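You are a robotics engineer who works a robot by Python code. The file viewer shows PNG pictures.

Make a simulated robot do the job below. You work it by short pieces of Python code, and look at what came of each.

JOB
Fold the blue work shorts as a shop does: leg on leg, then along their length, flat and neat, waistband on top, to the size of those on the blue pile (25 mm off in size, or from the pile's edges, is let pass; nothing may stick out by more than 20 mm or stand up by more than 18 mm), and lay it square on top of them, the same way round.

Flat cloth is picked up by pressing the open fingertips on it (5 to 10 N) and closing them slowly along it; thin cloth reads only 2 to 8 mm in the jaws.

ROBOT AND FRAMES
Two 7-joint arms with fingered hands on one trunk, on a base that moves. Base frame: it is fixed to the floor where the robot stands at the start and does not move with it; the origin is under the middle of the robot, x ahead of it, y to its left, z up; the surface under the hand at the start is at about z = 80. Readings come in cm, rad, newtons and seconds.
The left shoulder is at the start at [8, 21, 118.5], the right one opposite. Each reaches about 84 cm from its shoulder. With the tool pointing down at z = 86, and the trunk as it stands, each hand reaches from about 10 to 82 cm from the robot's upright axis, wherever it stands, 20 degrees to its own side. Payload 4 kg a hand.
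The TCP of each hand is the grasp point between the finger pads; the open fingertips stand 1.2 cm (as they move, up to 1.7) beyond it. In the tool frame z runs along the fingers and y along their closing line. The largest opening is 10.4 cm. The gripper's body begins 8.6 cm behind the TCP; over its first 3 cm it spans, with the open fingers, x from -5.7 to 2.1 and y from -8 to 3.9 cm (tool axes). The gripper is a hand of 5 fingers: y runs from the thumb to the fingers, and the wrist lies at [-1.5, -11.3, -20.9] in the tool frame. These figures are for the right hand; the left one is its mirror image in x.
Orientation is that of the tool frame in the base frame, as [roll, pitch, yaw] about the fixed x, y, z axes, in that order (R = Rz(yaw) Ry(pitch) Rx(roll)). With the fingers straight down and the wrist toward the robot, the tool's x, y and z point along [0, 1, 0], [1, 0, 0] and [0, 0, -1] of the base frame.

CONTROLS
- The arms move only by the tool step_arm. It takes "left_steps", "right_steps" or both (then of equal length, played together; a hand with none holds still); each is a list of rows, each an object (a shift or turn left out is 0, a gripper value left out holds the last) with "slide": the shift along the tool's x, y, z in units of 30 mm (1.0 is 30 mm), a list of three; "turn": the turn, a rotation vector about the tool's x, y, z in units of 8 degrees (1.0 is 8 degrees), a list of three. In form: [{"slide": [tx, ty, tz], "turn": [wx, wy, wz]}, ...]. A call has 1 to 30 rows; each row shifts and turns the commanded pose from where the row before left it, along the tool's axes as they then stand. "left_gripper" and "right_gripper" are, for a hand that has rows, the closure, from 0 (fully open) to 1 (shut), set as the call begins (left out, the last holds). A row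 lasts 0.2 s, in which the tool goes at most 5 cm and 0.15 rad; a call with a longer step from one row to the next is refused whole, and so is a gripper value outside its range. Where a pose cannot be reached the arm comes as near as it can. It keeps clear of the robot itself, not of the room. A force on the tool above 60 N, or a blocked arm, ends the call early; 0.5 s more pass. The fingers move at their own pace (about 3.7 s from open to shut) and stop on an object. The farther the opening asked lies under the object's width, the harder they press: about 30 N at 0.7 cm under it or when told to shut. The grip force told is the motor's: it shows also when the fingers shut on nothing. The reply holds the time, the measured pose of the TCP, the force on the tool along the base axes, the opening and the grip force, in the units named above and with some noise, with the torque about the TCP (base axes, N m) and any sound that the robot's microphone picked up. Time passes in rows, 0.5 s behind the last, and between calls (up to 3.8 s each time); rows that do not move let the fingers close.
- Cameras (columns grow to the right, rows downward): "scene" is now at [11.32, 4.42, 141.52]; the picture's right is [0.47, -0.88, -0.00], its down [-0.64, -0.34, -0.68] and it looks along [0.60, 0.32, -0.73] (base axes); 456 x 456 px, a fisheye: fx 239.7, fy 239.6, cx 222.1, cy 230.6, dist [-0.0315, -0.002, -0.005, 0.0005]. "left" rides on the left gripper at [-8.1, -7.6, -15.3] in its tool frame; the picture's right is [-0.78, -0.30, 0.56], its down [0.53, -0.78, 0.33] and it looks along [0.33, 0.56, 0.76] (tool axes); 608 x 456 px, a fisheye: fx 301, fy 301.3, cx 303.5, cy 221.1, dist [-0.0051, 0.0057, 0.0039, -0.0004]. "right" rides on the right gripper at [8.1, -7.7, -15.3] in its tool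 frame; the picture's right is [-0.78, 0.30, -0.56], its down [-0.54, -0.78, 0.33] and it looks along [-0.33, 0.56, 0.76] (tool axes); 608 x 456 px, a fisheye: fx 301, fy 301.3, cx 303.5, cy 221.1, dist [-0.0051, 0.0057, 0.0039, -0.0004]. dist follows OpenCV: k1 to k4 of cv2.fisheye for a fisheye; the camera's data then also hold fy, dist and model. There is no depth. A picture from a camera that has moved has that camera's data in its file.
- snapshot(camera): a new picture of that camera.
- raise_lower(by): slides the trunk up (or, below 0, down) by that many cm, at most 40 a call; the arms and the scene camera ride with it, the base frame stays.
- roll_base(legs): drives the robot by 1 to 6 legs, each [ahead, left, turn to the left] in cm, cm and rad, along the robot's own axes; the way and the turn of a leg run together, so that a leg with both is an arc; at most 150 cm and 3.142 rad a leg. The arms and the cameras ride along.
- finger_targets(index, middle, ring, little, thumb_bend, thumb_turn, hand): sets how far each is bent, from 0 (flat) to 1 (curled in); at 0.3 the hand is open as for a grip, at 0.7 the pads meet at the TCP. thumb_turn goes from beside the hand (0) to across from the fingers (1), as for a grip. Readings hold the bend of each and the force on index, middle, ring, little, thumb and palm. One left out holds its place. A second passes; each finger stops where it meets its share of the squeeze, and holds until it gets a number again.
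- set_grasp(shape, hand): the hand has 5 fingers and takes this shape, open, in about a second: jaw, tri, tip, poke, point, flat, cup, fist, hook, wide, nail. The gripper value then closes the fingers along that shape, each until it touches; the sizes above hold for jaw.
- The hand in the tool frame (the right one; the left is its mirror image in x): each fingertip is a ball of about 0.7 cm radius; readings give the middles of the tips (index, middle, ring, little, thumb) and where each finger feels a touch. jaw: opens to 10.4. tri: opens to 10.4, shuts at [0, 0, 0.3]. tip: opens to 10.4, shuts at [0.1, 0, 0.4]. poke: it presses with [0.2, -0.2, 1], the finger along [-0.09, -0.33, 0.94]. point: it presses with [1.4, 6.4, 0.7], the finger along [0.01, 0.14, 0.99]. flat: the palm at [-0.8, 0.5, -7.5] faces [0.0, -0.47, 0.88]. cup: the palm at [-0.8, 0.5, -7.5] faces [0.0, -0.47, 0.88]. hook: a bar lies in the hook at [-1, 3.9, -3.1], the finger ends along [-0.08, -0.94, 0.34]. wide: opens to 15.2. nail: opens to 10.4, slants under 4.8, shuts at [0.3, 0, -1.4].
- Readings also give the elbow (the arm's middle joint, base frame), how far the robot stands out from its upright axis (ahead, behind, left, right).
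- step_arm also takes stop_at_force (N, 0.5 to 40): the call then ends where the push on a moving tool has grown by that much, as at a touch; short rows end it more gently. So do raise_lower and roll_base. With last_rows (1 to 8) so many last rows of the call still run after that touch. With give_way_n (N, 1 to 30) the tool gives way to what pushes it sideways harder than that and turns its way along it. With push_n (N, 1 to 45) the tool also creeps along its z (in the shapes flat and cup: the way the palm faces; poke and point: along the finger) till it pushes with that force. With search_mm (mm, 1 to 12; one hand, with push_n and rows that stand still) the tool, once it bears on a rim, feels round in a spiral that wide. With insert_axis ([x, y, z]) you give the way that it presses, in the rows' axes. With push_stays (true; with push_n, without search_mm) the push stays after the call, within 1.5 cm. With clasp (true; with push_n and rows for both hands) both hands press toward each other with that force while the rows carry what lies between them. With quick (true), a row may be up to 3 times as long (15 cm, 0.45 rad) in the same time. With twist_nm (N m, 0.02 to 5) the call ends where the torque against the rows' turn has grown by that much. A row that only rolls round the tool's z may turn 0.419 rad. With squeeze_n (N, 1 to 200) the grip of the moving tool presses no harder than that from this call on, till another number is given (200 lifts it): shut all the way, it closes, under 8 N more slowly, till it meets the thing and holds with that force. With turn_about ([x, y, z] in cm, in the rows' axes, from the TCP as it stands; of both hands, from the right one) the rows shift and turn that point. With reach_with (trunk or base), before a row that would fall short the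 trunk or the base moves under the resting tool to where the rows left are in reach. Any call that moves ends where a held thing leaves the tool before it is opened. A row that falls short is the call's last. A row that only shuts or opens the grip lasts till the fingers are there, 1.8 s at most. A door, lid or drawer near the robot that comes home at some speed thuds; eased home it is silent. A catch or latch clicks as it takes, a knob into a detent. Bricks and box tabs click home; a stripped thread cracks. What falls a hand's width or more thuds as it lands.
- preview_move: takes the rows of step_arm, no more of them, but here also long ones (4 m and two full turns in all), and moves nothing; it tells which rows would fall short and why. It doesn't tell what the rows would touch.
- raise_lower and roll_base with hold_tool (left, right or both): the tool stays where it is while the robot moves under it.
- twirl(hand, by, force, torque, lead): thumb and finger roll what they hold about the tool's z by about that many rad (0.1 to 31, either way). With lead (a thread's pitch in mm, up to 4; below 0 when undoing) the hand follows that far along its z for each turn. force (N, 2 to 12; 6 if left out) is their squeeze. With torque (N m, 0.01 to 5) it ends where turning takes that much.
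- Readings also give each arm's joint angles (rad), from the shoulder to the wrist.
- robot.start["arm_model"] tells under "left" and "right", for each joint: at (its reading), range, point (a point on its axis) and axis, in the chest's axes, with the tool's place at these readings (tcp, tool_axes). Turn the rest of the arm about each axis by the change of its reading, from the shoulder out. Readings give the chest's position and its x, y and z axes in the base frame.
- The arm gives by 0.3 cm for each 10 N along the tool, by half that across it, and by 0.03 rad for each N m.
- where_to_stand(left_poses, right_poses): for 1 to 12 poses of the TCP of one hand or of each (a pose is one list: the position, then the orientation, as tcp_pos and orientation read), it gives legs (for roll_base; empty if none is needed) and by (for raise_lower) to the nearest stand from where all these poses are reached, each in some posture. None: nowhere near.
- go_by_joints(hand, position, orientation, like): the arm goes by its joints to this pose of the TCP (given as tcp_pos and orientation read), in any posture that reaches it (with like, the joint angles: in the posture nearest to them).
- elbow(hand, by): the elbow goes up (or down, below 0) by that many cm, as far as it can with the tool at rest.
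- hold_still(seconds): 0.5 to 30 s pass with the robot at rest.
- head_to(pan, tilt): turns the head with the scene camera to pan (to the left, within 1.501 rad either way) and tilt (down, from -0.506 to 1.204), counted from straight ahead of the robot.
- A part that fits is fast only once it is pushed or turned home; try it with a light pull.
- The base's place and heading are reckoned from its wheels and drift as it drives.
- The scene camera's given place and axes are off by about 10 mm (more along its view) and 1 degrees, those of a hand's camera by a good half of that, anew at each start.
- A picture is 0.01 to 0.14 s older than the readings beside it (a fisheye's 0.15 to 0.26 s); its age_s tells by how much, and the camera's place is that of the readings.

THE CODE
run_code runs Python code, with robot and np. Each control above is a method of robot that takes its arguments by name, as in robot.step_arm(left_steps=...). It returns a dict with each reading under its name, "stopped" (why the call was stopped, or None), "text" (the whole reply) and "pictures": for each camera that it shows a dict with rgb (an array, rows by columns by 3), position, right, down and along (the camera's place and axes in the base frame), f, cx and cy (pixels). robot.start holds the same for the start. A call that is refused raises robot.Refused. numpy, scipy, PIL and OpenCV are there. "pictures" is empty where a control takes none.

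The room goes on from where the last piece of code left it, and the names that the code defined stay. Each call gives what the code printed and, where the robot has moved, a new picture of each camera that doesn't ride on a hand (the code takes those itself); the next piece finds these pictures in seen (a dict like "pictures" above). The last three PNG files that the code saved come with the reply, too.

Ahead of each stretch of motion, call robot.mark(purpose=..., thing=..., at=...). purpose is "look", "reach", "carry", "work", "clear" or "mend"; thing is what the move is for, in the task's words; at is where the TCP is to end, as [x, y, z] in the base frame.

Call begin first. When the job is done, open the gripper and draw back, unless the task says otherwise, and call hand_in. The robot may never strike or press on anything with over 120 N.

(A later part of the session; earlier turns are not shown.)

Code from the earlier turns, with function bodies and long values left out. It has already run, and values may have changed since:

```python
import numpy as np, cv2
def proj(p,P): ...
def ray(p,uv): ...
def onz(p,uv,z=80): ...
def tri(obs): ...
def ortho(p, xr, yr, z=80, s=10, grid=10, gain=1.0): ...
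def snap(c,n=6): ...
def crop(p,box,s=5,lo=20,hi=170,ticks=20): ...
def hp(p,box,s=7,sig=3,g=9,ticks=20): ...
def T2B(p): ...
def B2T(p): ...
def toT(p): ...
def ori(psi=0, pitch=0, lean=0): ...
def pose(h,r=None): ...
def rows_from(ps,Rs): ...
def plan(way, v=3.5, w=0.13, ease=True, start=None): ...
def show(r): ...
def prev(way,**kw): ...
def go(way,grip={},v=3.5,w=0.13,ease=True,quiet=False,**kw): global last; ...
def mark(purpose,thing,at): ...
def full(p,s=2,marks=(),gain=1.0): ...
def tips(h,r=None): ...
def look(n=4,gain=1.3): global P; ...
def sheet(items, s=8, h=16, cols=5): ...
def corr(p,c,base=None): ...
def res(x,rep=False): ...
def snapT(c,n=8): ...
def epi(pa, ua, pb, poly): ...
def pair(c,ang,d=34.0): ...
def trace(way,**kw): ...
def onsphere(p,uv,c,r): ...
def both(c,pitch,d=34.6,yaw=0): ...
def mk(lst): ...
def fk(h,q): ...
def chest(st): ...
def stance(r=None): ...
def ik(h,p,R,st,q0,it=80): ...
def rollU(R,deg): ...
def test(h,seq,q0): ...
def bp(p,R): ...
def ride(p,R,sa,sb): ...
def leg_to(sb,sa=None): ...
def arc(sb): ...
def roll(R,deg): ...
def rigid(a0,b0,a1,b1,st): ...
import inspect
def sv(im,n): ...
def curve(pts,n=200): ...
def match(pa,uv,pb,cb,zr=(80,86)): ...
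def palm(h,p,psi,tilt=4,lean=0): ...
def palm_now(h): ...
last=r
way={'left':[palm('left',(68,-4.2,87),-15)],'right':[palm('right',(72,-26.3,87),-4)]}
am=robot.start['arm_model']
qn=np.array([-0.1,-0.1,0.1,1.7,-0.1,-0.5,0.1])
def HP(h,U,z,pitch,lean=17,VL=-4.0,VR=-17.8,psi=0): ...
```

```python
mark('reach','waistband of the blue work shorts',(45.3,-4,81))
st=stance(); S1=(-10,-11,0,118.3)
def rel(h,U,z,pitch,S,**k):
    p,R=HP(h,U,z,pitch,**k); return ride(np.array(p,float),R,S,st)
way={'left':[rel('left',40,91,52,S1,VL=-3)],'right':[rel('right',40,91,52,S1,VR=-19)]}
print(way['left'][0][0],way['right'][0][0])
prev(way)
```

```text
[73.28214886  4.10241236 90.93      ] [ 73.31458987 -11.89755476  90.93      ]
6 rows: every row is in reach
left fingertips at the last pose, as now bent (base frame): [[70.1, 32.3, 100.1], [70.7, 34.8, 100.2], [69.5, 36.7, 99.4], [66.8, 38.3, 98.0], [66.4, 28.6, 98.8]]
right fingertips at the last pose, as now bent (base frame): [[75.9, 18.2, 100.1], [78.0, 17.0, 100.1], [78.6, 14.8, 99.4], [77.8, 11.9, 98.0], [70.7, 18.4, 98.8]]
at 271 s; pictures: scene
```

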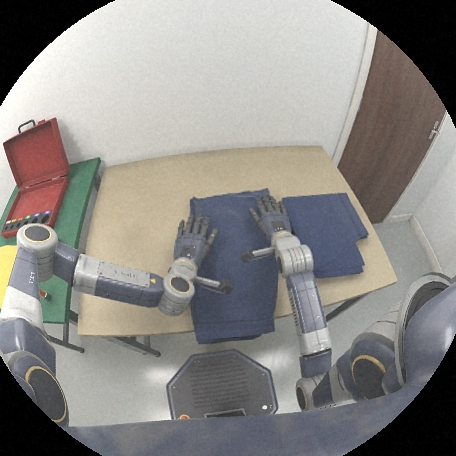

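```python
r=go(way)
print(arc(S1))
r=robot.roll_base(legs=[arc(S1)]); last=r; show(r); print(stance())
r=robot.set_grasp(shape='jaw',hand='left'); last=r
r=robot.set_grasp(shape='jaw',hand='right'); last=r
print(np.round(last['left_joint angles'],2),np.round(last['right_joint angles'],2))
look(4)
```

```text
left T [73.27  4.09 90.92] y [0.61 0.01 0.79] z [ 0.76 -0.29 -0.59] F [ 0.1 -0.4 -0.9] w 0.0 gf 0.1 ff [0.1, 0.0, 0.0, 0.0, 0.1, 0.1] elb [ 51.  38. 109.]
right T [ 73.4  -11.88  90.78] y [0.62 0.01 0.79] z [ 0.75  0.29 -0.59] F [2.5 0.7 2.3] w 0.0 gf 0.1 ff [0.0, 0.0, 0.0, 0.0, 0.1, 0.0] elb [ 22. -27.  90.]
t 272.9 stopped None chest [ 23.3  -3.9 118.4]
["left joints allow a turn about the tool's z of: [1.571, -5.236]", "right joints allow a turn about the tool's z of: [0.0, 0.0]"]
[-33.268727368313165, -7.036163816564772, -0.00202756456124753]
left T [39.8  -3.38 90.89] y [0.61 0.   0.79] z [ 0.75 -0.3  -0.59] F [-0.3 -1.  -1.1] w 0.0 gf 0.0 ff [0.0, 0.1, 0.0, 0.0, 0.0, 0.0] elb [ 18.  30. 109.]
right T [ 39.86 -19.37  90.78] y [0.62 0.   0.79] z [ 0.75  0.29 -0.59] F [2.1 0.1 1.7] w 0.0 gf 0.0 ff [0.0, 0.0, 0.0, 0.0, 0.0, 0.1] elb [-12. -34.  90.]
t 275.8 stopped None chest [-10.3 -11.2 118.4]
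(np.float64(-10.253811439478609), np.float64(-11.150813914850234), np.float64(0.23076245107594273), np.float64(118.38))
[ 0.75  1.21 -2.4   1.89 -0.88 -1.34  2.35] [-0.2  -0.25 -0.04  1.9  -0.15 -0.08  0.31]
at 284 s; pictures: scene, a.png, b.png, c.png
```

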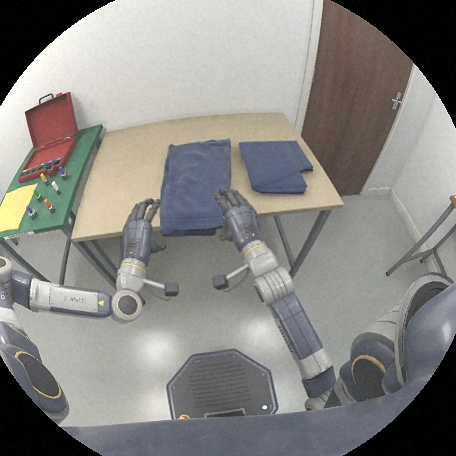

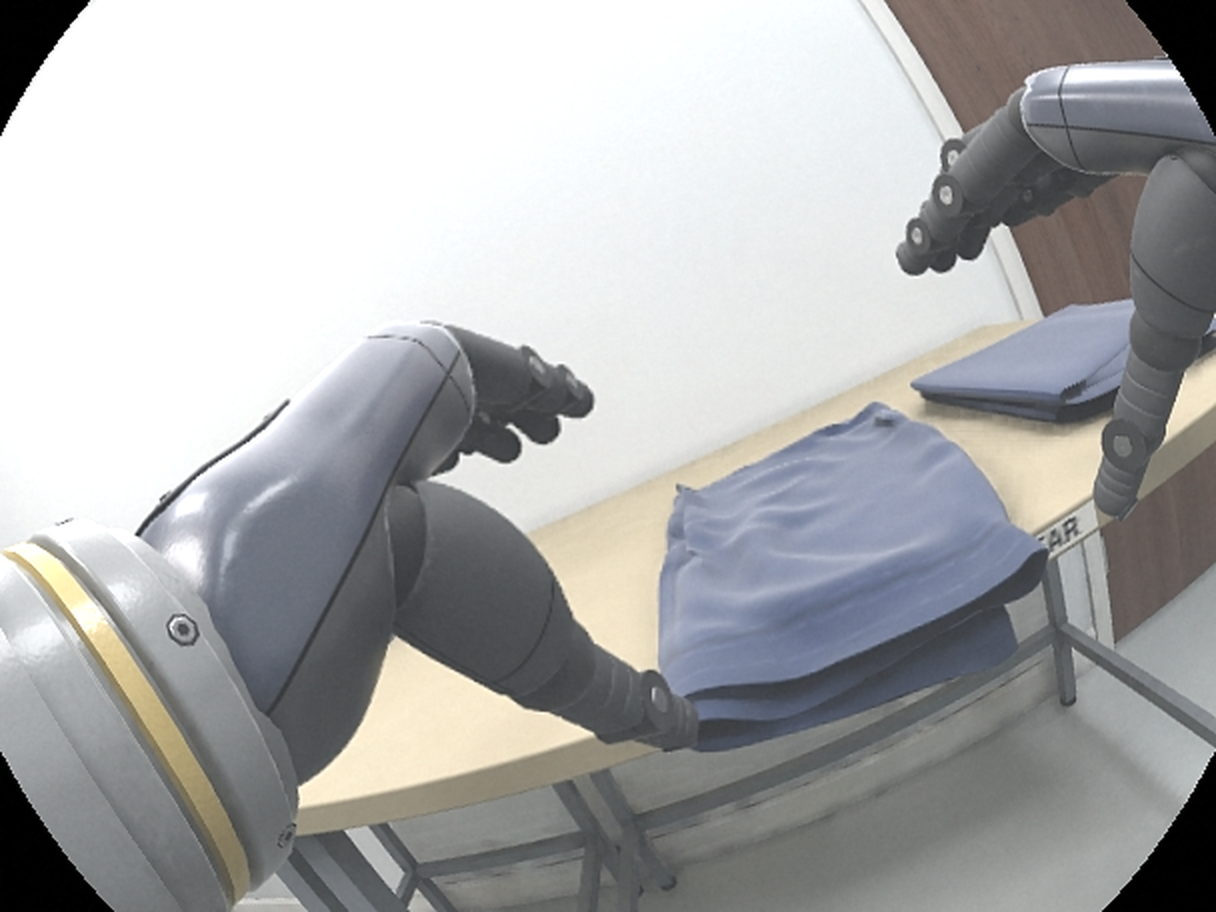

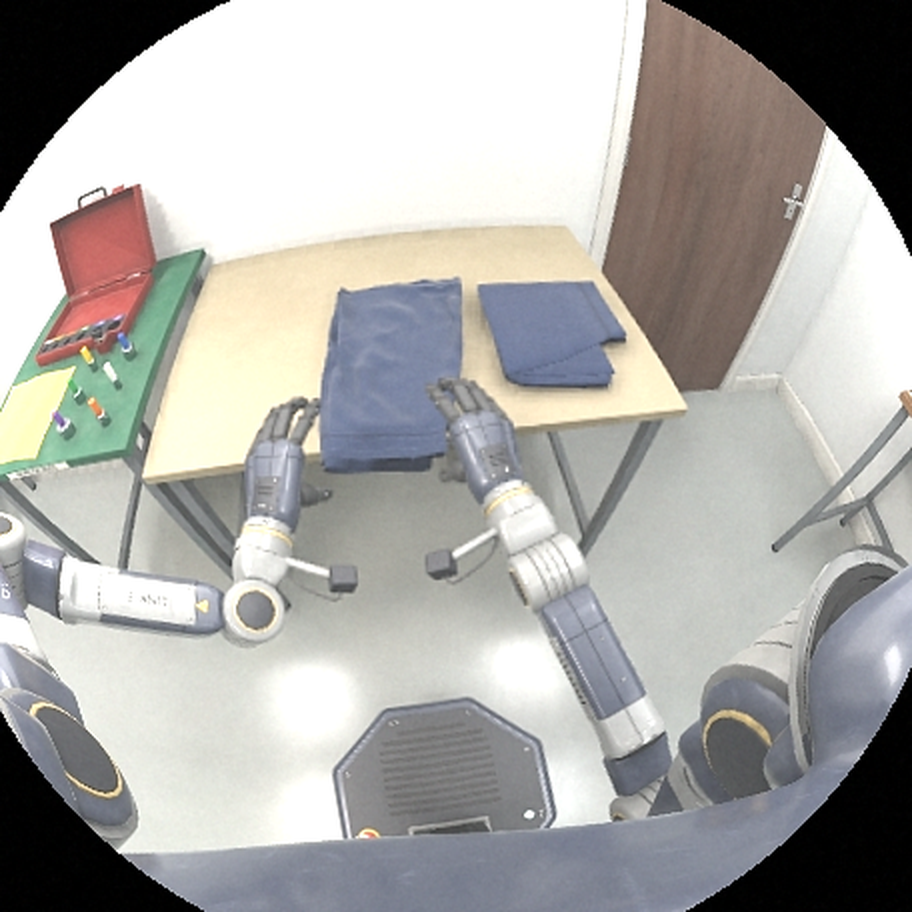

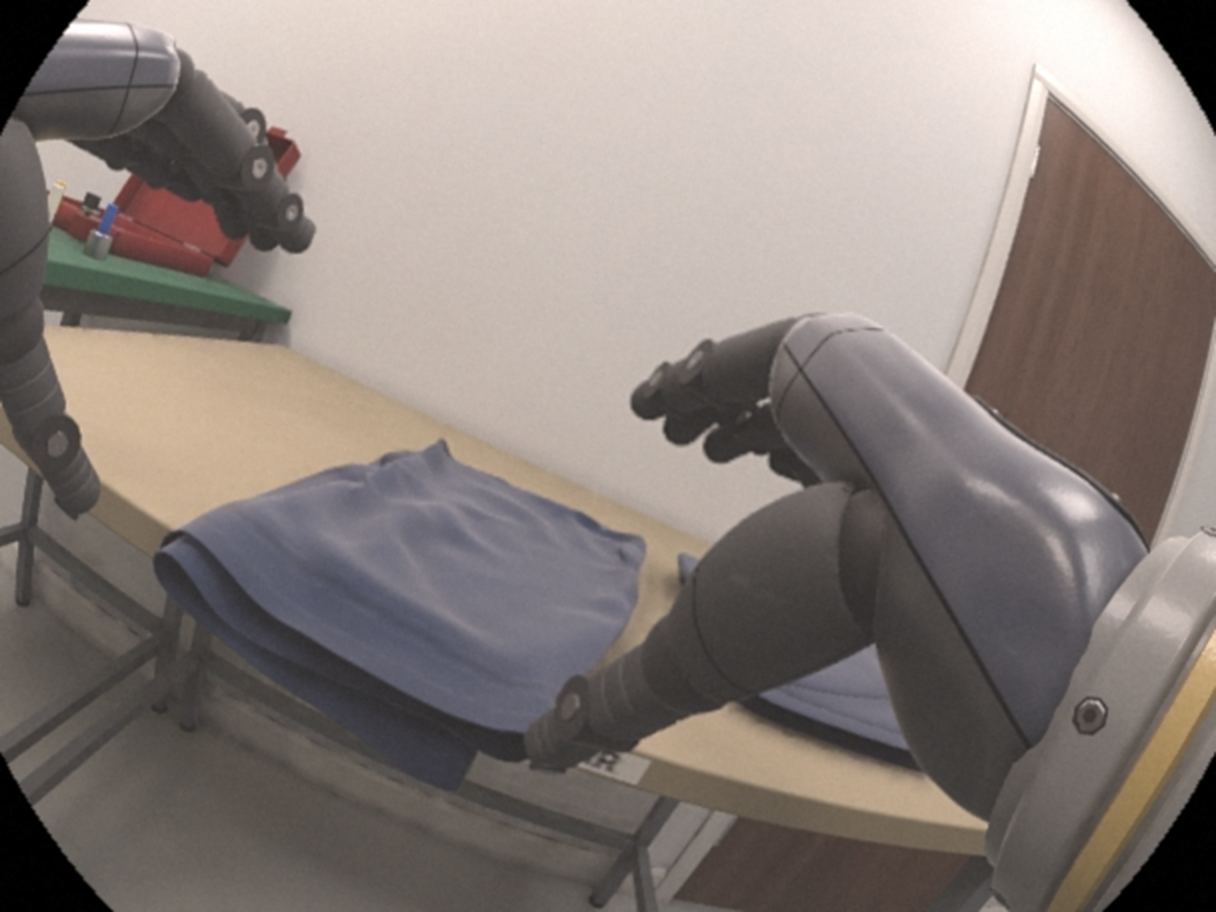

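```python
Pl=snapT('left',10); Ps=snapT('scene',10); Pr=snapT('right',10)
sv(crop(Pl,(320,190,560,390),s=5,lo=15,hi=170),'a.png')
sv(crop(Pr,(60,210,340,410),s=4,lo=20,hi=140),'b.png')
sv(crop(Ps,(150,130,250,245),s=9,lo=30,hi=170),'c.png')
```

```text
at 299 s; pictures: a.png, b.png, c.png
```

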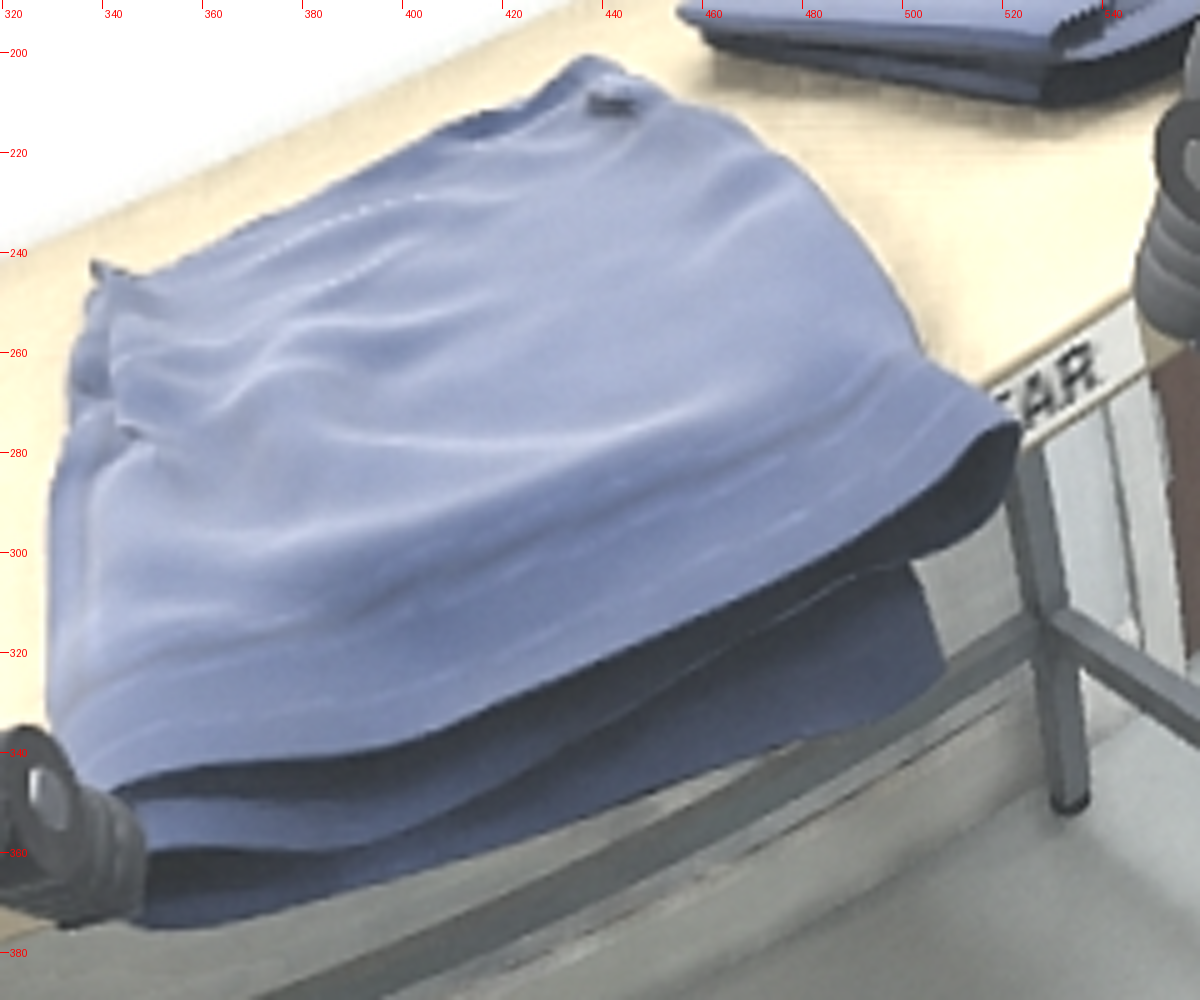

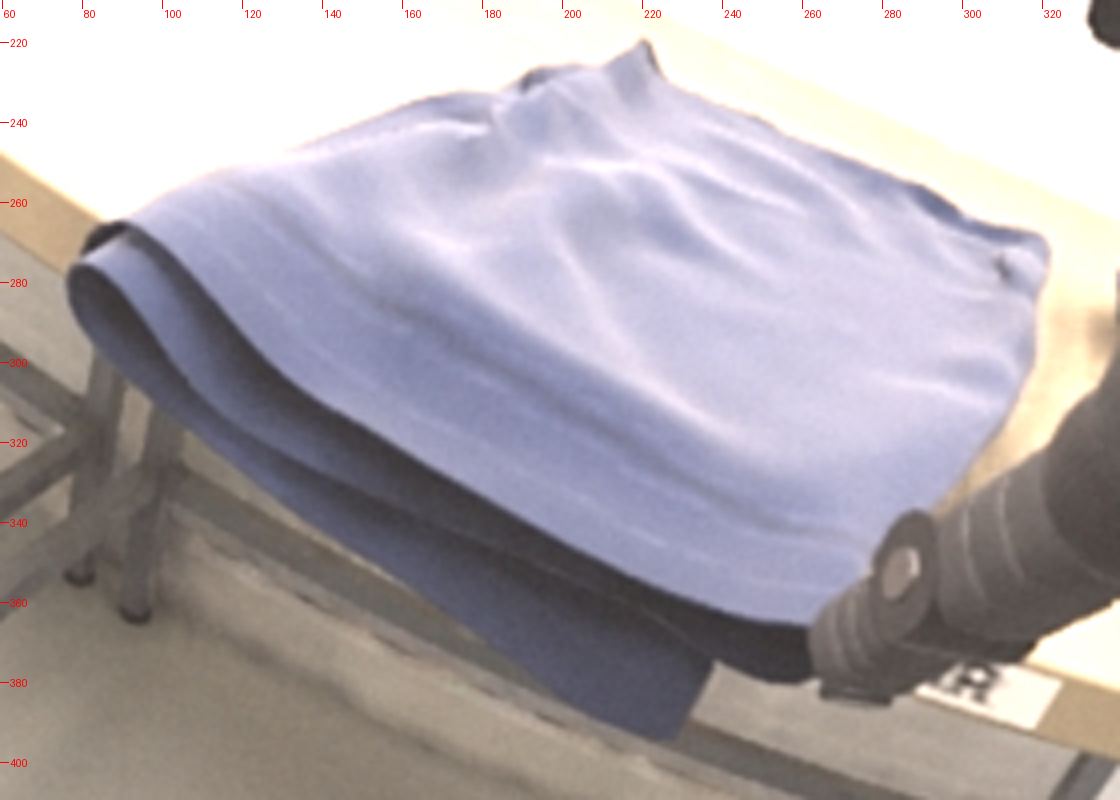

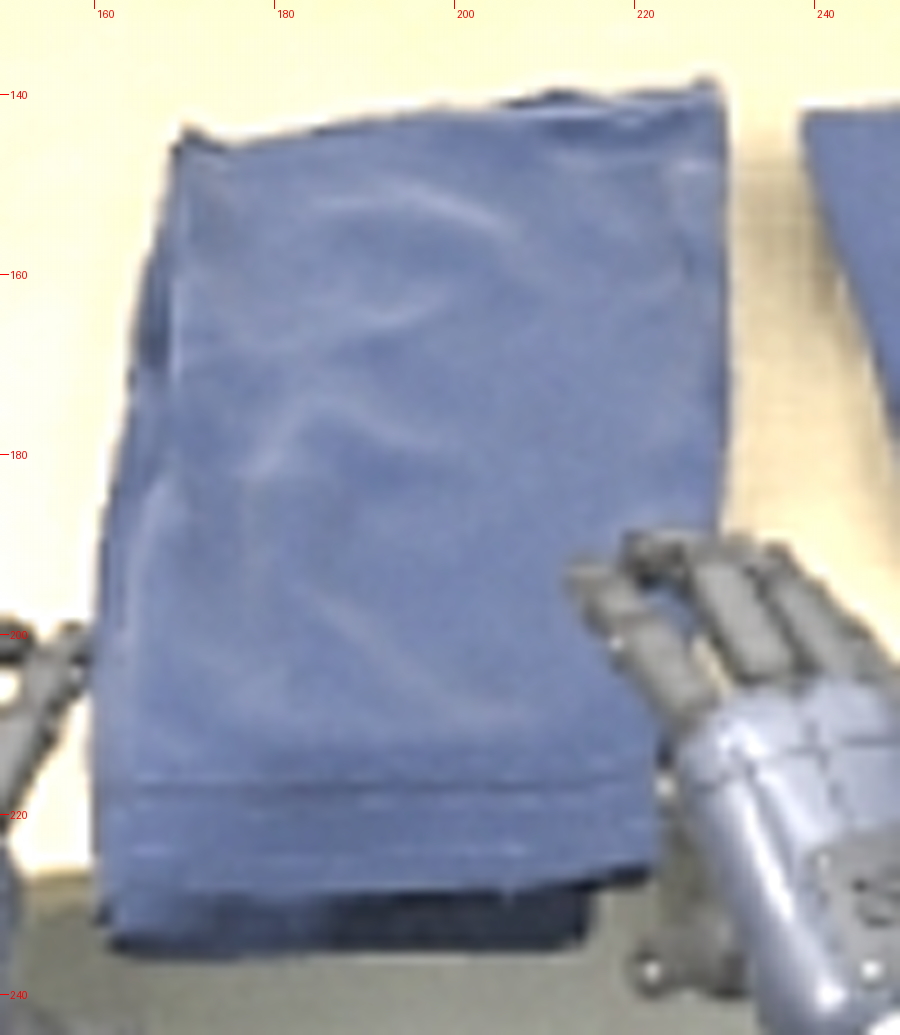

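```python
def match2(pa,uv,pb,cb,zr=(70,86)): return match(pa,uv,pb,cb,zr)
print('lower right corner',tri([(Pl,(508,323)),(Pr,(228,394))]),tri([(Pl,(508,323)),(Pr,(228,394)),(Ps,(214.5,234))]))
l3=curve([(345,375),(360,375),(380,371),(410,362),(440,352),(470,341),(495,333),(508,323)])
s3=curve([(162,235),(175,236),(190,235),(205,235),(214.5,234)])
for uv in [(80,292),(90,303),(110,318),(140,342),(170,365),(200,386),(215,392)]:
    print('L3',uv,match2(Pr,uv,Ps,s3),match2(Pr,uv,Pl,l3))
s1=curve([(162,230),(175,229),(190,228.5),(205,228),(215,227),(222,225.5)])
for uv in [(92,265),(110,281),(130,304),(160,324),(200,347),(235,362),(260,365)]:
    print('L1',uv,match2(Pr,uv,Ps,s1))
print('upper right',tri([(Pl,(523,276)),(Ps,(222,225.5))]))
print('inner loop left',tri([(Pr,(77,279)),(Ps,(161.7,234))]),'outer',tri([(Pr,(81,271)),(Ps,(160,231.5))]))
print('hem corners',tri([(Pl,(338,242)),(Pr,(220.5,219.5)),(Ps,(170.3,143.8))]),tri([(Pl,(437,201)),(Pr,(320,270)),(Ps,(228,138.5))]))
print('table edge', [np.round(onz(Pl,uv,80.2),1) for uv in [(520,265),(545,248)]],[np.round(onz(Pr,uv,80.2),1) for uv in [(60,248),(80,261),(330,380)]])
```

```text
lower right corner (array([ 45.10105256, -18.84275399,  75.94565005]), [array([0.1, 0.1]), array([ 0. , -0.1])]) (array([ 44.58418625, -18.54127405,  76.40331125]), [array([-0.3,  0. ]), array([-2.3, -1.2]), array([0.8, 0.1])])
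L3 (80, 292) (array([45.7, -1.6, 78.2]), np.float64(0.04)) (array([43.8, -2.8, 79.6]), np.float64(0.14))
L3 (90, 303) (array([45.6, -3.1, 77.8]), np.float64(0.04)) (array([43.9, -4. , 79.1]), np.float64(0.1))
L3 (110, 318) (array([44.6, -6.1, 78.3]), np.float64(0.02)) (array([46.5, -5.3, 76.9]), np.float64(0.06))
L3 (140, 342) (array([45. , -9.5, 77.3]), np.float64(0.06)) (array([44.3, -9.7, 77.8]), np.float64(0.06))
L3 (170, 365) (array([ 45.3, -12.8,  76.2]), np.float64(0.05)) (array([ 41.9, -13.3,  79. ]), np.float64(0.06))
L3 (200, 386) (array([ 45.7, -16.1,  75. ]), np.float64(0.04)) (array([ 42.7, -16.1,  77.5]), np.float64(1.07))
L3 (215, 392) (array([ 45.5, -17.7,  75.2]), np.float64(0.04)) (array([ 46.4, -17.7,  74.4]), np.float64(1.62))
L1 (92, 265) (array([44.6, -3. , 82.3]), np.float64(0.09))
L1 (110, 281) (array([44.9, -5.1, 81.7]), np.float64(0.04))
L1 (130, 304) (array([46. , -7.2, 79.9]), np.float64(0.09))
L1 (160, 324) (array([ 45.7, -10.7,  79.8]), np.float64(0.05))
L1 (200, 347) (array([ 45.1, -14.8,  79.8]), np.float64(0.11))
L1 (235, 362) (array([ 44.7, -18.2,  80. ]), np.float64(0.1))
L1 (260, 365) (array([ 44.1, -20.1,  81.1]), np.float64(0.12))
upper right (array([ 44.07660365, -20.78844415,  80.89095324]), [array([-2.4, -0.6]), array([0.6, 0.6])])
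inner loop left (array([44.57139512, -1.85205847, 80.27753141]), [array([ 1.2, -0.2]), array([-0.2,  0.3])]) outer (array([45.4234051 , -1.47115922, 80.66302231]), [array([ 0.1, -0. ]), array([-0.,  0.])])
hem corners (array([89.38825269, -5.82324478, 82.940579  ]), [array([ 0.4, -0.3]), array([0.2, 0.3]), array([-0.4,  0.1])]) (array([ 90.20238189, -31.48356098,  81.65848368]), [array([-0.8,  0.3]), array([-0.1, -0.4]), array([0.6, 0.2])])
table edge [array([ 47. , -22.8,  80.2]), array([ 47.1, -26.8,  80.2])] [array([47.7,  3.4, 80.2]), array([47.7,  0.4, 80.2]), array([ 47.1, -27.7,  80.2])]
at 299 s; pictures: none, as the robot has not moved
```

```python
VL,VR=-4.2,-16.5
def H2(U,z,pitch,lean=21,vl=None,vr=None):
    return {'left':((U,VL if vl is None else vl,z),ori(0,pitch,lean)),'right':((U,VR if vr is None else vr,z),ori(0,pitch,-lean))}
def W2(lst,**k):
    return {h:[H2(*a,**k)[h] for a in lst] for h in ('left','right')}
prev(W2([(41,81,72),(44,79.3,78),(48.6,79.3,78),(45.6,80.8,78)]))
prev(W2([(41,81,72),(45.6,80.8,78),(41,95,55),(37,106,42)]))
for h in ('left','right'):
    test(h,[(*H2(*a)[h],stance()) for a in [(41,81,72),(48.6,79.3,78),(41,95,55),(37,106,42)]],last[h+'_joint angles'])
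```

```text
7 rows: every row is in reach
left fingertips at the last pose, as now bent (base frame): [[45.3, 13.0, 86.6], [45.3, 14.7, 86.4], [44.9, 16.4, 86.4], [43.0, 17.8, 86.5], [42.8, 12.7, 74.9]]
right fingertips at the last pose, as now bent (base frame): [[49.3, 2.9, 86.5], [50.6, 1.7, 86.4], [51.4, 0.3, 86.5], [51.0, -2.2, 86.3], [47.4, 1.5, 75.0]]
14 rows: every row is in reach
left fingertips at the last pose, as now bent (base frame): [[40.2, 10.9, 109.9], [40.1, 12.6, 109.4], [39.6, 14.2, 109.2], [37.9, 15.8, 110.0], [31.8, 8.2, 101.9]]
right fingertips at the last pose, as now bent (base frame): [[44.2, 0.8, 109.8], [45.3, -0.4, 109.4], [46.1, -1.9, 109.3], [45.9, -4.3, 109.9], [36.5, -3.0, 101.9]]
left [41. -4. 81.] (np.float64(-10.257557505412768), np.float64(-11.160085753395903), np.float64(0.23076245107594273), np.float64(118.38)) err 0.0 0.00 q [ 0.9  0.6 -2.2  1.2 -1.8 -1.2  2.7] elb [ 7. 25. 94.] wr(rob) [ 30.  16. -42.] cam(rob) [ 33.   5. -39.]
left [49. -4. 79.] (np.float64(-10.257557505412768), np.float64(-11.160085753395903), np.float64(0.23076245107594273), np.float64(118.38)) err 0.1 0.01 q [ 0.4  0.6 -1.9  0.7 -1.8 -1.3  3. ] elb [13. 19. 94.] wr(rob) [ 38.  16. -46.] cam(rob) [ 40.   5. -43.]
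left [41. -4. 95.] (np.float64(-10.257557505412768), np.float64(-11.160085753395903), np.float64(0.23076245107594273), np.float64(118.38)) err 0.0 0.00 q [ 1.3  0.7 -2.1  1.9 -1.1 -0.6  1.9] elb [ 2. 29. 96.] wr(rob) [ 29.  16. -22.] cam(rob) [ 33.   5. -20.]
left [ 37.  -4. 106.] (np.float64(-10.257557505412768), np.float64(-11.160085753395903), np.float64(0.23076245107594273), np.float64(118.38)) err 0.0 0.00 q [ 1.   0.8 -1.6  2.3 -0.1 -1.   1.2] elb [ 7. 29. 97.] wr(rob) [26. 16. -6.] cam(rob) [30.  5. -5.]
right [ 41. -16.  81.] (np.float64(-10.257557505412768), np.float64(-11.160085753395903), np.float64(0.23076245107594273), np.float64(118.38)) err 0.0 0.00 q [-0.  -0.1 -0.3  1.2 -0.1  0.8  0.2] elb [ -7. -33.  89.] wr(rob) [ 30. -14. -42.] cam(rob) [ 33.  -3. -39.]
right [ 49. -16.  79.] (np.float64(-10.257557505412768), np.float64(-11.160085753395903), np.float64(0.23076245107594273), np.float64(118.38)) err 0.0 0.00 q [-0.1  0.3 -0.3  0.6  0.   1.1  0.1] elb [  4. -32.  89.] wr(rob) [ 38. -14. -46.] cam(rob) [ 40.  -3. -43.]
right [ 41. -16.  95.] (np.float64(-10.257557505412768), np.float64(-11.160085753395903), np.float64(0.23076245107594273), np.float64(118.38)) err 0.0 0.00 q [-0.3 -0.2 -0.   1.9 -0.1 -0.1  0.3] elb [ -9. -34.  89.] wr(rob) [ 29. -14. -22.] cam(rob) [ 33.  -3. -20.]
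right [ 37. -16. 106.] (np.float64(-10.257557505412768), np.float64(-11.160085753395903), np.float64(0.23076245107594273), np.float64(118.38)) err 0.0 0.00 q [-0.3  0.1 -0.   2.3 -0.1 -1.   0.3] elb [ -1. -32.  88.] wr(rob) [ 26. -14.  -6.] cam(rob) [30. -3. -5.]
at 302 s; pictures: scene
```

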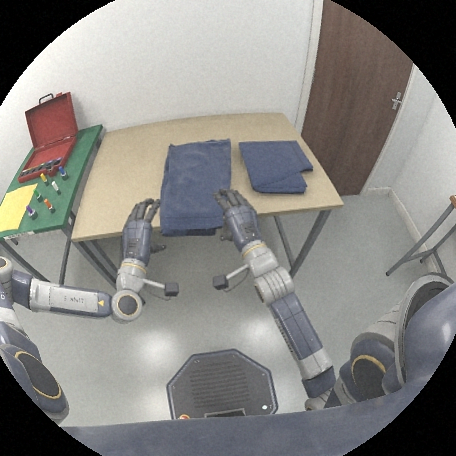

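```python
r=robot.elbow(hand='left',by=-20); last=r
print(np.round(last['left_joint angles'],2))
r=go(W2([(40.5,82,72),(43,79.4,78)]),grip={'left':0.0,'right':0.0})
print(np.round(last['left_joint angles'],2),np.round(last['right_joint angles'],2))
print(np.round(tips('left'),1),np.round(tips('right'),1))
look(4)
```

```text
[ 1.76  0.41 -2.35  1.89 -1.26 -0.4   1.73]
left T [42.96 -4.17 79.42] y [0.21 0.   0.98] z [ 0.91 -0.36 -0.19] F [ 2.4 -0.3 -0.3] w 9.62 gf 0.1 ff [0.1, 0.0, 0.0, 0.1, 0.0, 0.0] elb [ 4. 20. 91.]
right T [ 42.89 -16.5   79.47] y [0.2  0.   0.98] z [ 0.91  0.36 -0.19] F [3.7 2.  2.4] w 9.8 gf 0.1 ff [0.0, 0.0, 0.0, 0.0, 0.0, 0.1] elb [ -2. -33.  88.]
t 308.1 stopped None chest [-10.3 -11.2 118.4]
["left joints allow a turn about the tool's z of: [2.967, -0.175]", "right joints allow a turn about the tool's z of: [2.618, -2.967]"]
[ 0.84  0.41 -1.88  0.9  -2.26 -1.23  2.94] [ 0.02  0.06 -0.33  0.88 -0.    1.08  0.11]
[[44.2 -4.7 85.1]
 [45.  -3.3 85. ]
 [45.3 -1.5 84.9]
 [44.   0.6 85. ]
 [41.8 -4.2 73.6]] [[ 44.2 -15.9  85.1]
 [ 44.8 -17.3  85. ]
 [ 45.1 -18.9  85.1]
 [ 43.8 -21.1  85. ]
 [ 41.8 -16.5  73.6]]
at 314 s; pictures: scene, a.png, b.png, c.png
```

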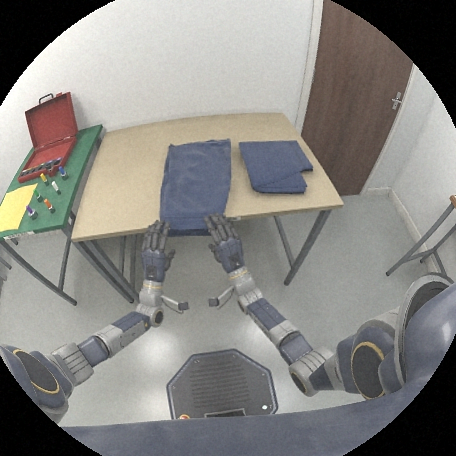

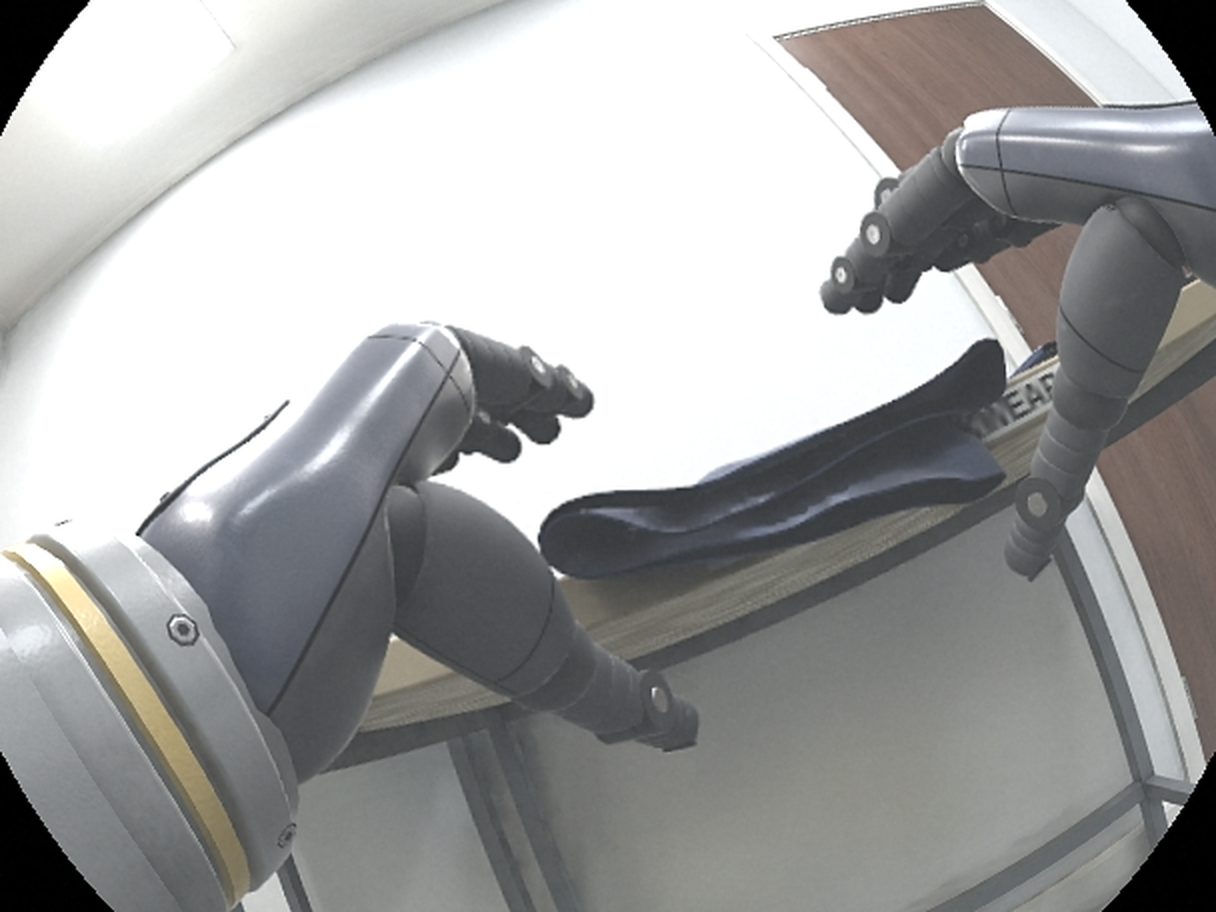

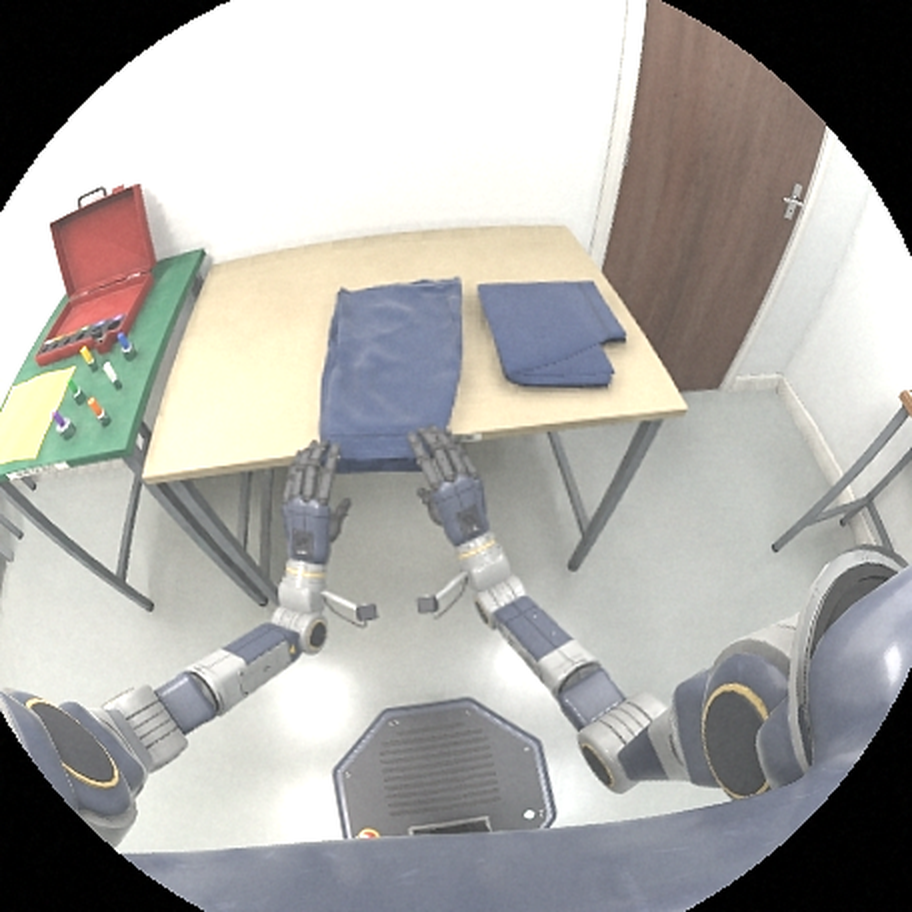

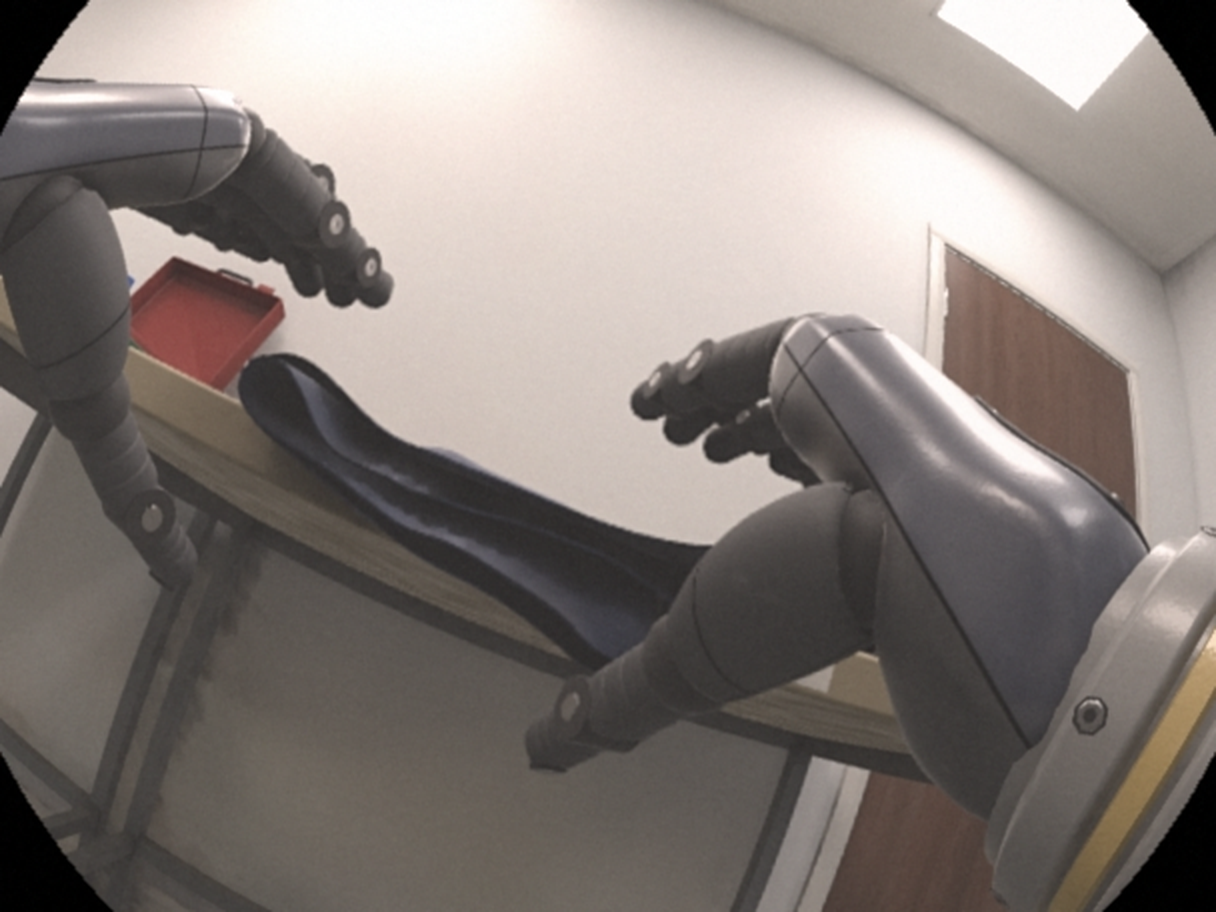

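```python
Pl3=snapT('left',10); Pr3=snapT('right',10)
sv(crop(Pl3,(260,155,540,330),s=4,lo=10,hi=110),'a.png')
sv(crop(Pr3,(100,165,380,350),s=4,lo=10,hi=100),'b.png')
im=full(Pl3,2,marks=[np.array(x) for x in [(47.4,-4.2,80.2),(47.3,-16.5,80.2),(47.3,-16.5,78.2),(47.4,-4.2,78.2),(46,-16.5,76),(46,-4.2,78)]],gain=1.5)
sv(im,'c.png')
```

```text
at 325 s; pictures: a.png, b.png, c.png
```

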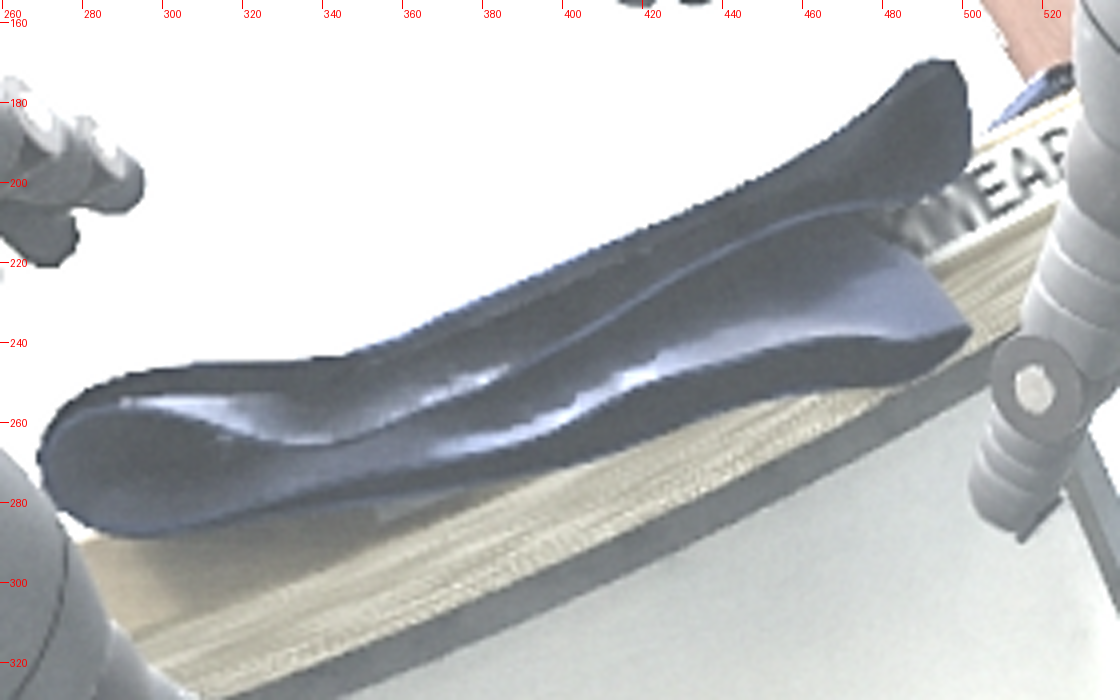

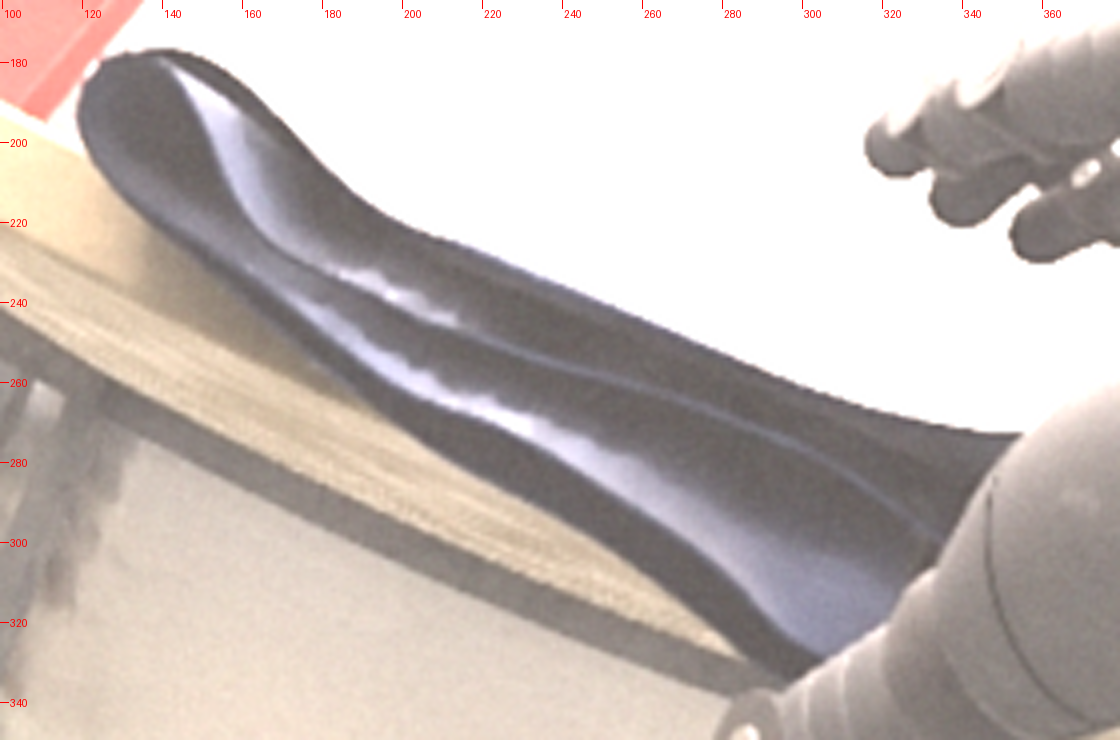

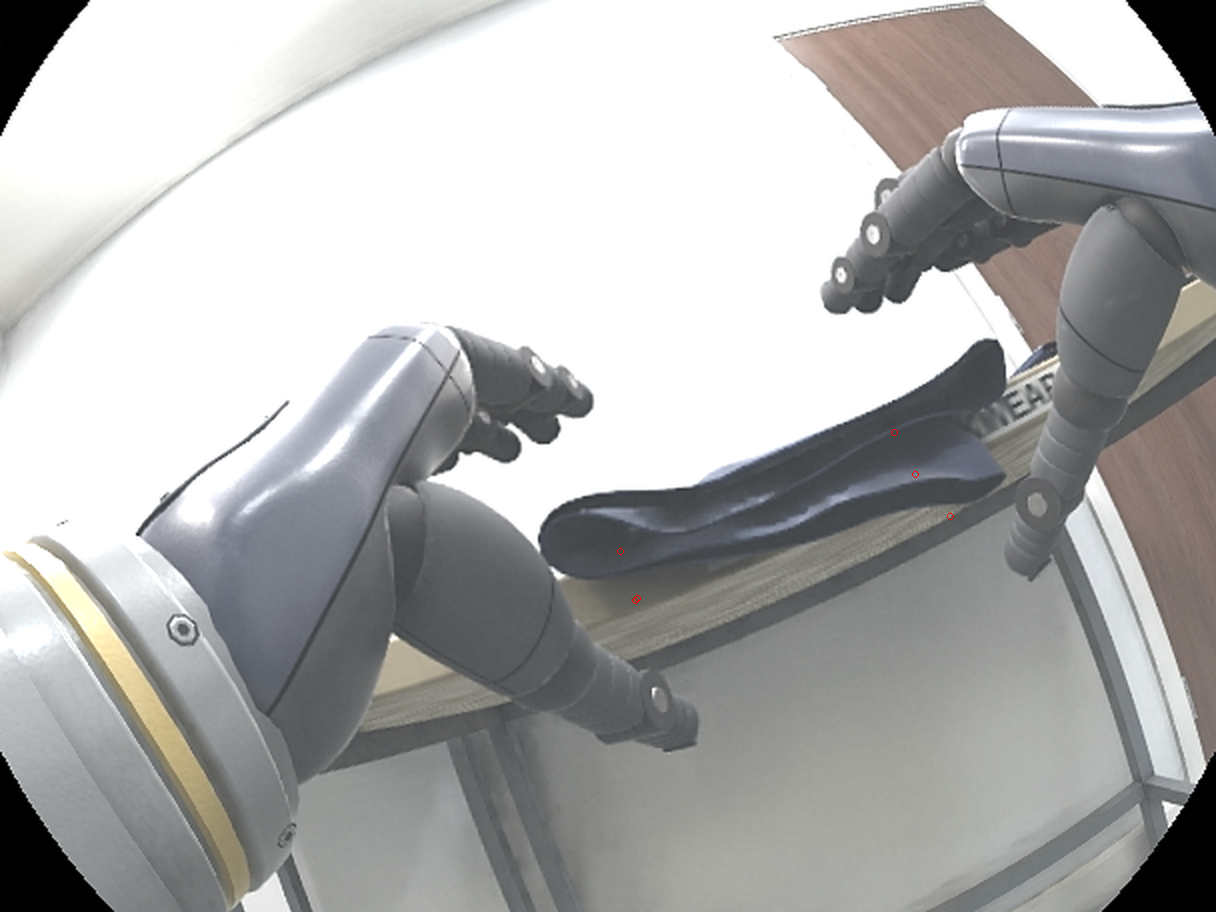

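```python
print('corner',tri([(Pl3,(502,237)),(Pl,(508,323)),(Pr,(228,394))]))
print('inner left',tri([(Pr3,(119,192)),(Pl3,(271,272)),(Pr,(77,279))]))
# table edge: top and bottom lines from below
def onU(p,uv,U):
    d=np.array(ray(p,uv)); o=p['position']; return o+d*(U-o[0])/d[0]
for uv in [(282,290),(520,182)]: print('top',np.round(onU(Pl3,uv,47.3),2))
for uv in [(292,314),(340,293),(380,275),(500,217)]: print('bottom',np.round(onU(Pl3,uv,47.3),2))
for uv in [(300,288),(340,280),(380,275),(420,266),(450,255),(480,251),(502,237)]: print('L4 at U45.5/46.5',np.round(onU(Pl3,uv,45.5),1),np.round(onU(Pl3,uv,46.5),1))
l3=curve([(345,375),(360,375),(380,371),(410,362),(440,352),(470,341),(495,333),(508,323)])
for uv in [(300,287),(340,277),(380,268),(420,250),(460,239),(485,240)]:
    best=min(((np.min(np.linalg.norm(l3-np.array(proj(Pl,onU(Pl3,uv,U))).ravel()[:2],axis=1)),U) for U in np.arange(42,48,0.05)))
    print('L3',np.round(onU(Pl3,uv,best[1]),1),round(best[0],2))
```

```text
corner (array([ 44.66816946, -18.72223758,  76.31179036]), [array([-0.1,  0.5]), array([ 0.8, -0.5]), array([-0.6, -0.4])])
inner left (array([44.16266988, -2.00043433, 80.41402251]), [array([ 2.3, -4.4]), array([1.1, 4.7]), array([0.1, 0.5])])
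top [47.3  -1.74 79.88]
top [ 47.3  -25.2   80.02]
bottom [47.3  -1.85 77.8 ]
bottom [47.3  -5.91 77.98]
bottom [47.3  -9.3  78.06]
bottom [ 47.3  -21.14  78.05]
L4 at U45.5/46.5 [45.5 -3.4 79.2] [46.5 -3.3 79.4]
L4 at U45.5/46.5 [45.5 -6.3 78.7] [46.5 -6.3 78.8]
L4 at U45.5/46.5 [45.5 -9.1 77.9] [46.5 -9.2 78. ]
L4 at U45.5/46.5 [ 45.5 -12.   77.3] [ 46.5 -12.3  77.3]
L4 at U45.5/46.5 [ 45.5 -14.5  77. ] [ 46.5 -14.9  77.1]
L4 at U45.5/46.5 [ 45.5 -16.9  76.2] [ 46.5 -17.4  76.3]
L4 at U45.5/46.5 [ 45.5 -19.3  76.4] [ 46.5 -19.9  76.4]
L3 [44.2 -3.6 79. ] 0.41
L3 [44.  -6.4 78.6] 0.28
L3 [44.  -9.1 78.1] 0.22
L3 [ 43.5 -11.9  78.1] 0.16
L3 [ 43.4 -14.9  77.5] 0.27
L3 [ 43.9 -16.9  76.7] 0.29
at 325 s; pictures: none, as the robot has not moved
```

```python
VL,VR=-4.6,-16.5
RLw=ori(0,78,21); RRw=ori(0,78,-21)
r=go({'left':[((46.3,VL,80.4),RLw)],'right':[((47.2,VR,80.2),RRw)]},v=1.5,quiet=True)
def rows_to(h,seq):
    p,R=pose(h); out=[]
    for q in seq:
        q=np.array(q,float); out.append({'slide':[float(x) for x in (R.T@(q-p))/3.0],'turn':[0,0,0]}); p=q
    return out
pl=pose('left')[0]; pr=pose('right')[0]
sl=[pl]*3+[pl+(np.array([46.25,VL,81.0])-pl)*k/5 for k in range(1,6)]
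sr=[pr]*3+[pr+(np.array([46.1,VR,80.8])-pr)*k/5 for k in range(1,6)]
r=robot.step_arm(left_steps=rows_to('left',sl),right_steps=rows_to('right',sr),left_gripper=0.66,right_gripper=0.66); last=r; show(r)
print(np.round(tips('left'),1),np.round(tips('right'),1))
look(3,2.0)
```

```text
left T [46.22 -4.56 81.01] y [0.21 0.   0.98] z [ 0.91 -0.36 -0.2 ] F [2.6 1.6 0.4] w 3.6 gf 0.0 ff [0.1, 0.0, 0.0, 0.1, 0.1, 0.0] elb [ 7. 20. 92.]
right T [ 46.07 -16.57  80.8 ] y [ 0.21 -0.    0.98] z [ 0.91  0.36 -0.19] F [ 3.2 -0.2  5. ] w 3.5 gf 0.0 ff [0.0, 0.0, 0.0, 0.0, 0.0, 0.1] elb [ -0. -33.  88.]
t 332.1 stopped None chest [-10.2 -11.2 118.4]
["left joints allow a turn about the tool's z of: [4.538, -0.349]", "right joints allow a turn about the tool's z of: [2.618, -2.967]"]
[[46.9 -5.3 83.3]
 [47.5 -3.7 83.3]
 [47.7 -2.  83.2]
 [47.1 -0.1 83.5]
 [45.9 -4.7 78.4]] [[ 46.7 -15.9  83.2]
 [ 47.4 -17.5  83.1]
 [ 47.6 -19.1  83.1]
 [ 47.  -21.   83.3]
 [ 45.7 -16.5  78.1]]
at 332 s; pictures: scene, a.png, b.png, c.png
```

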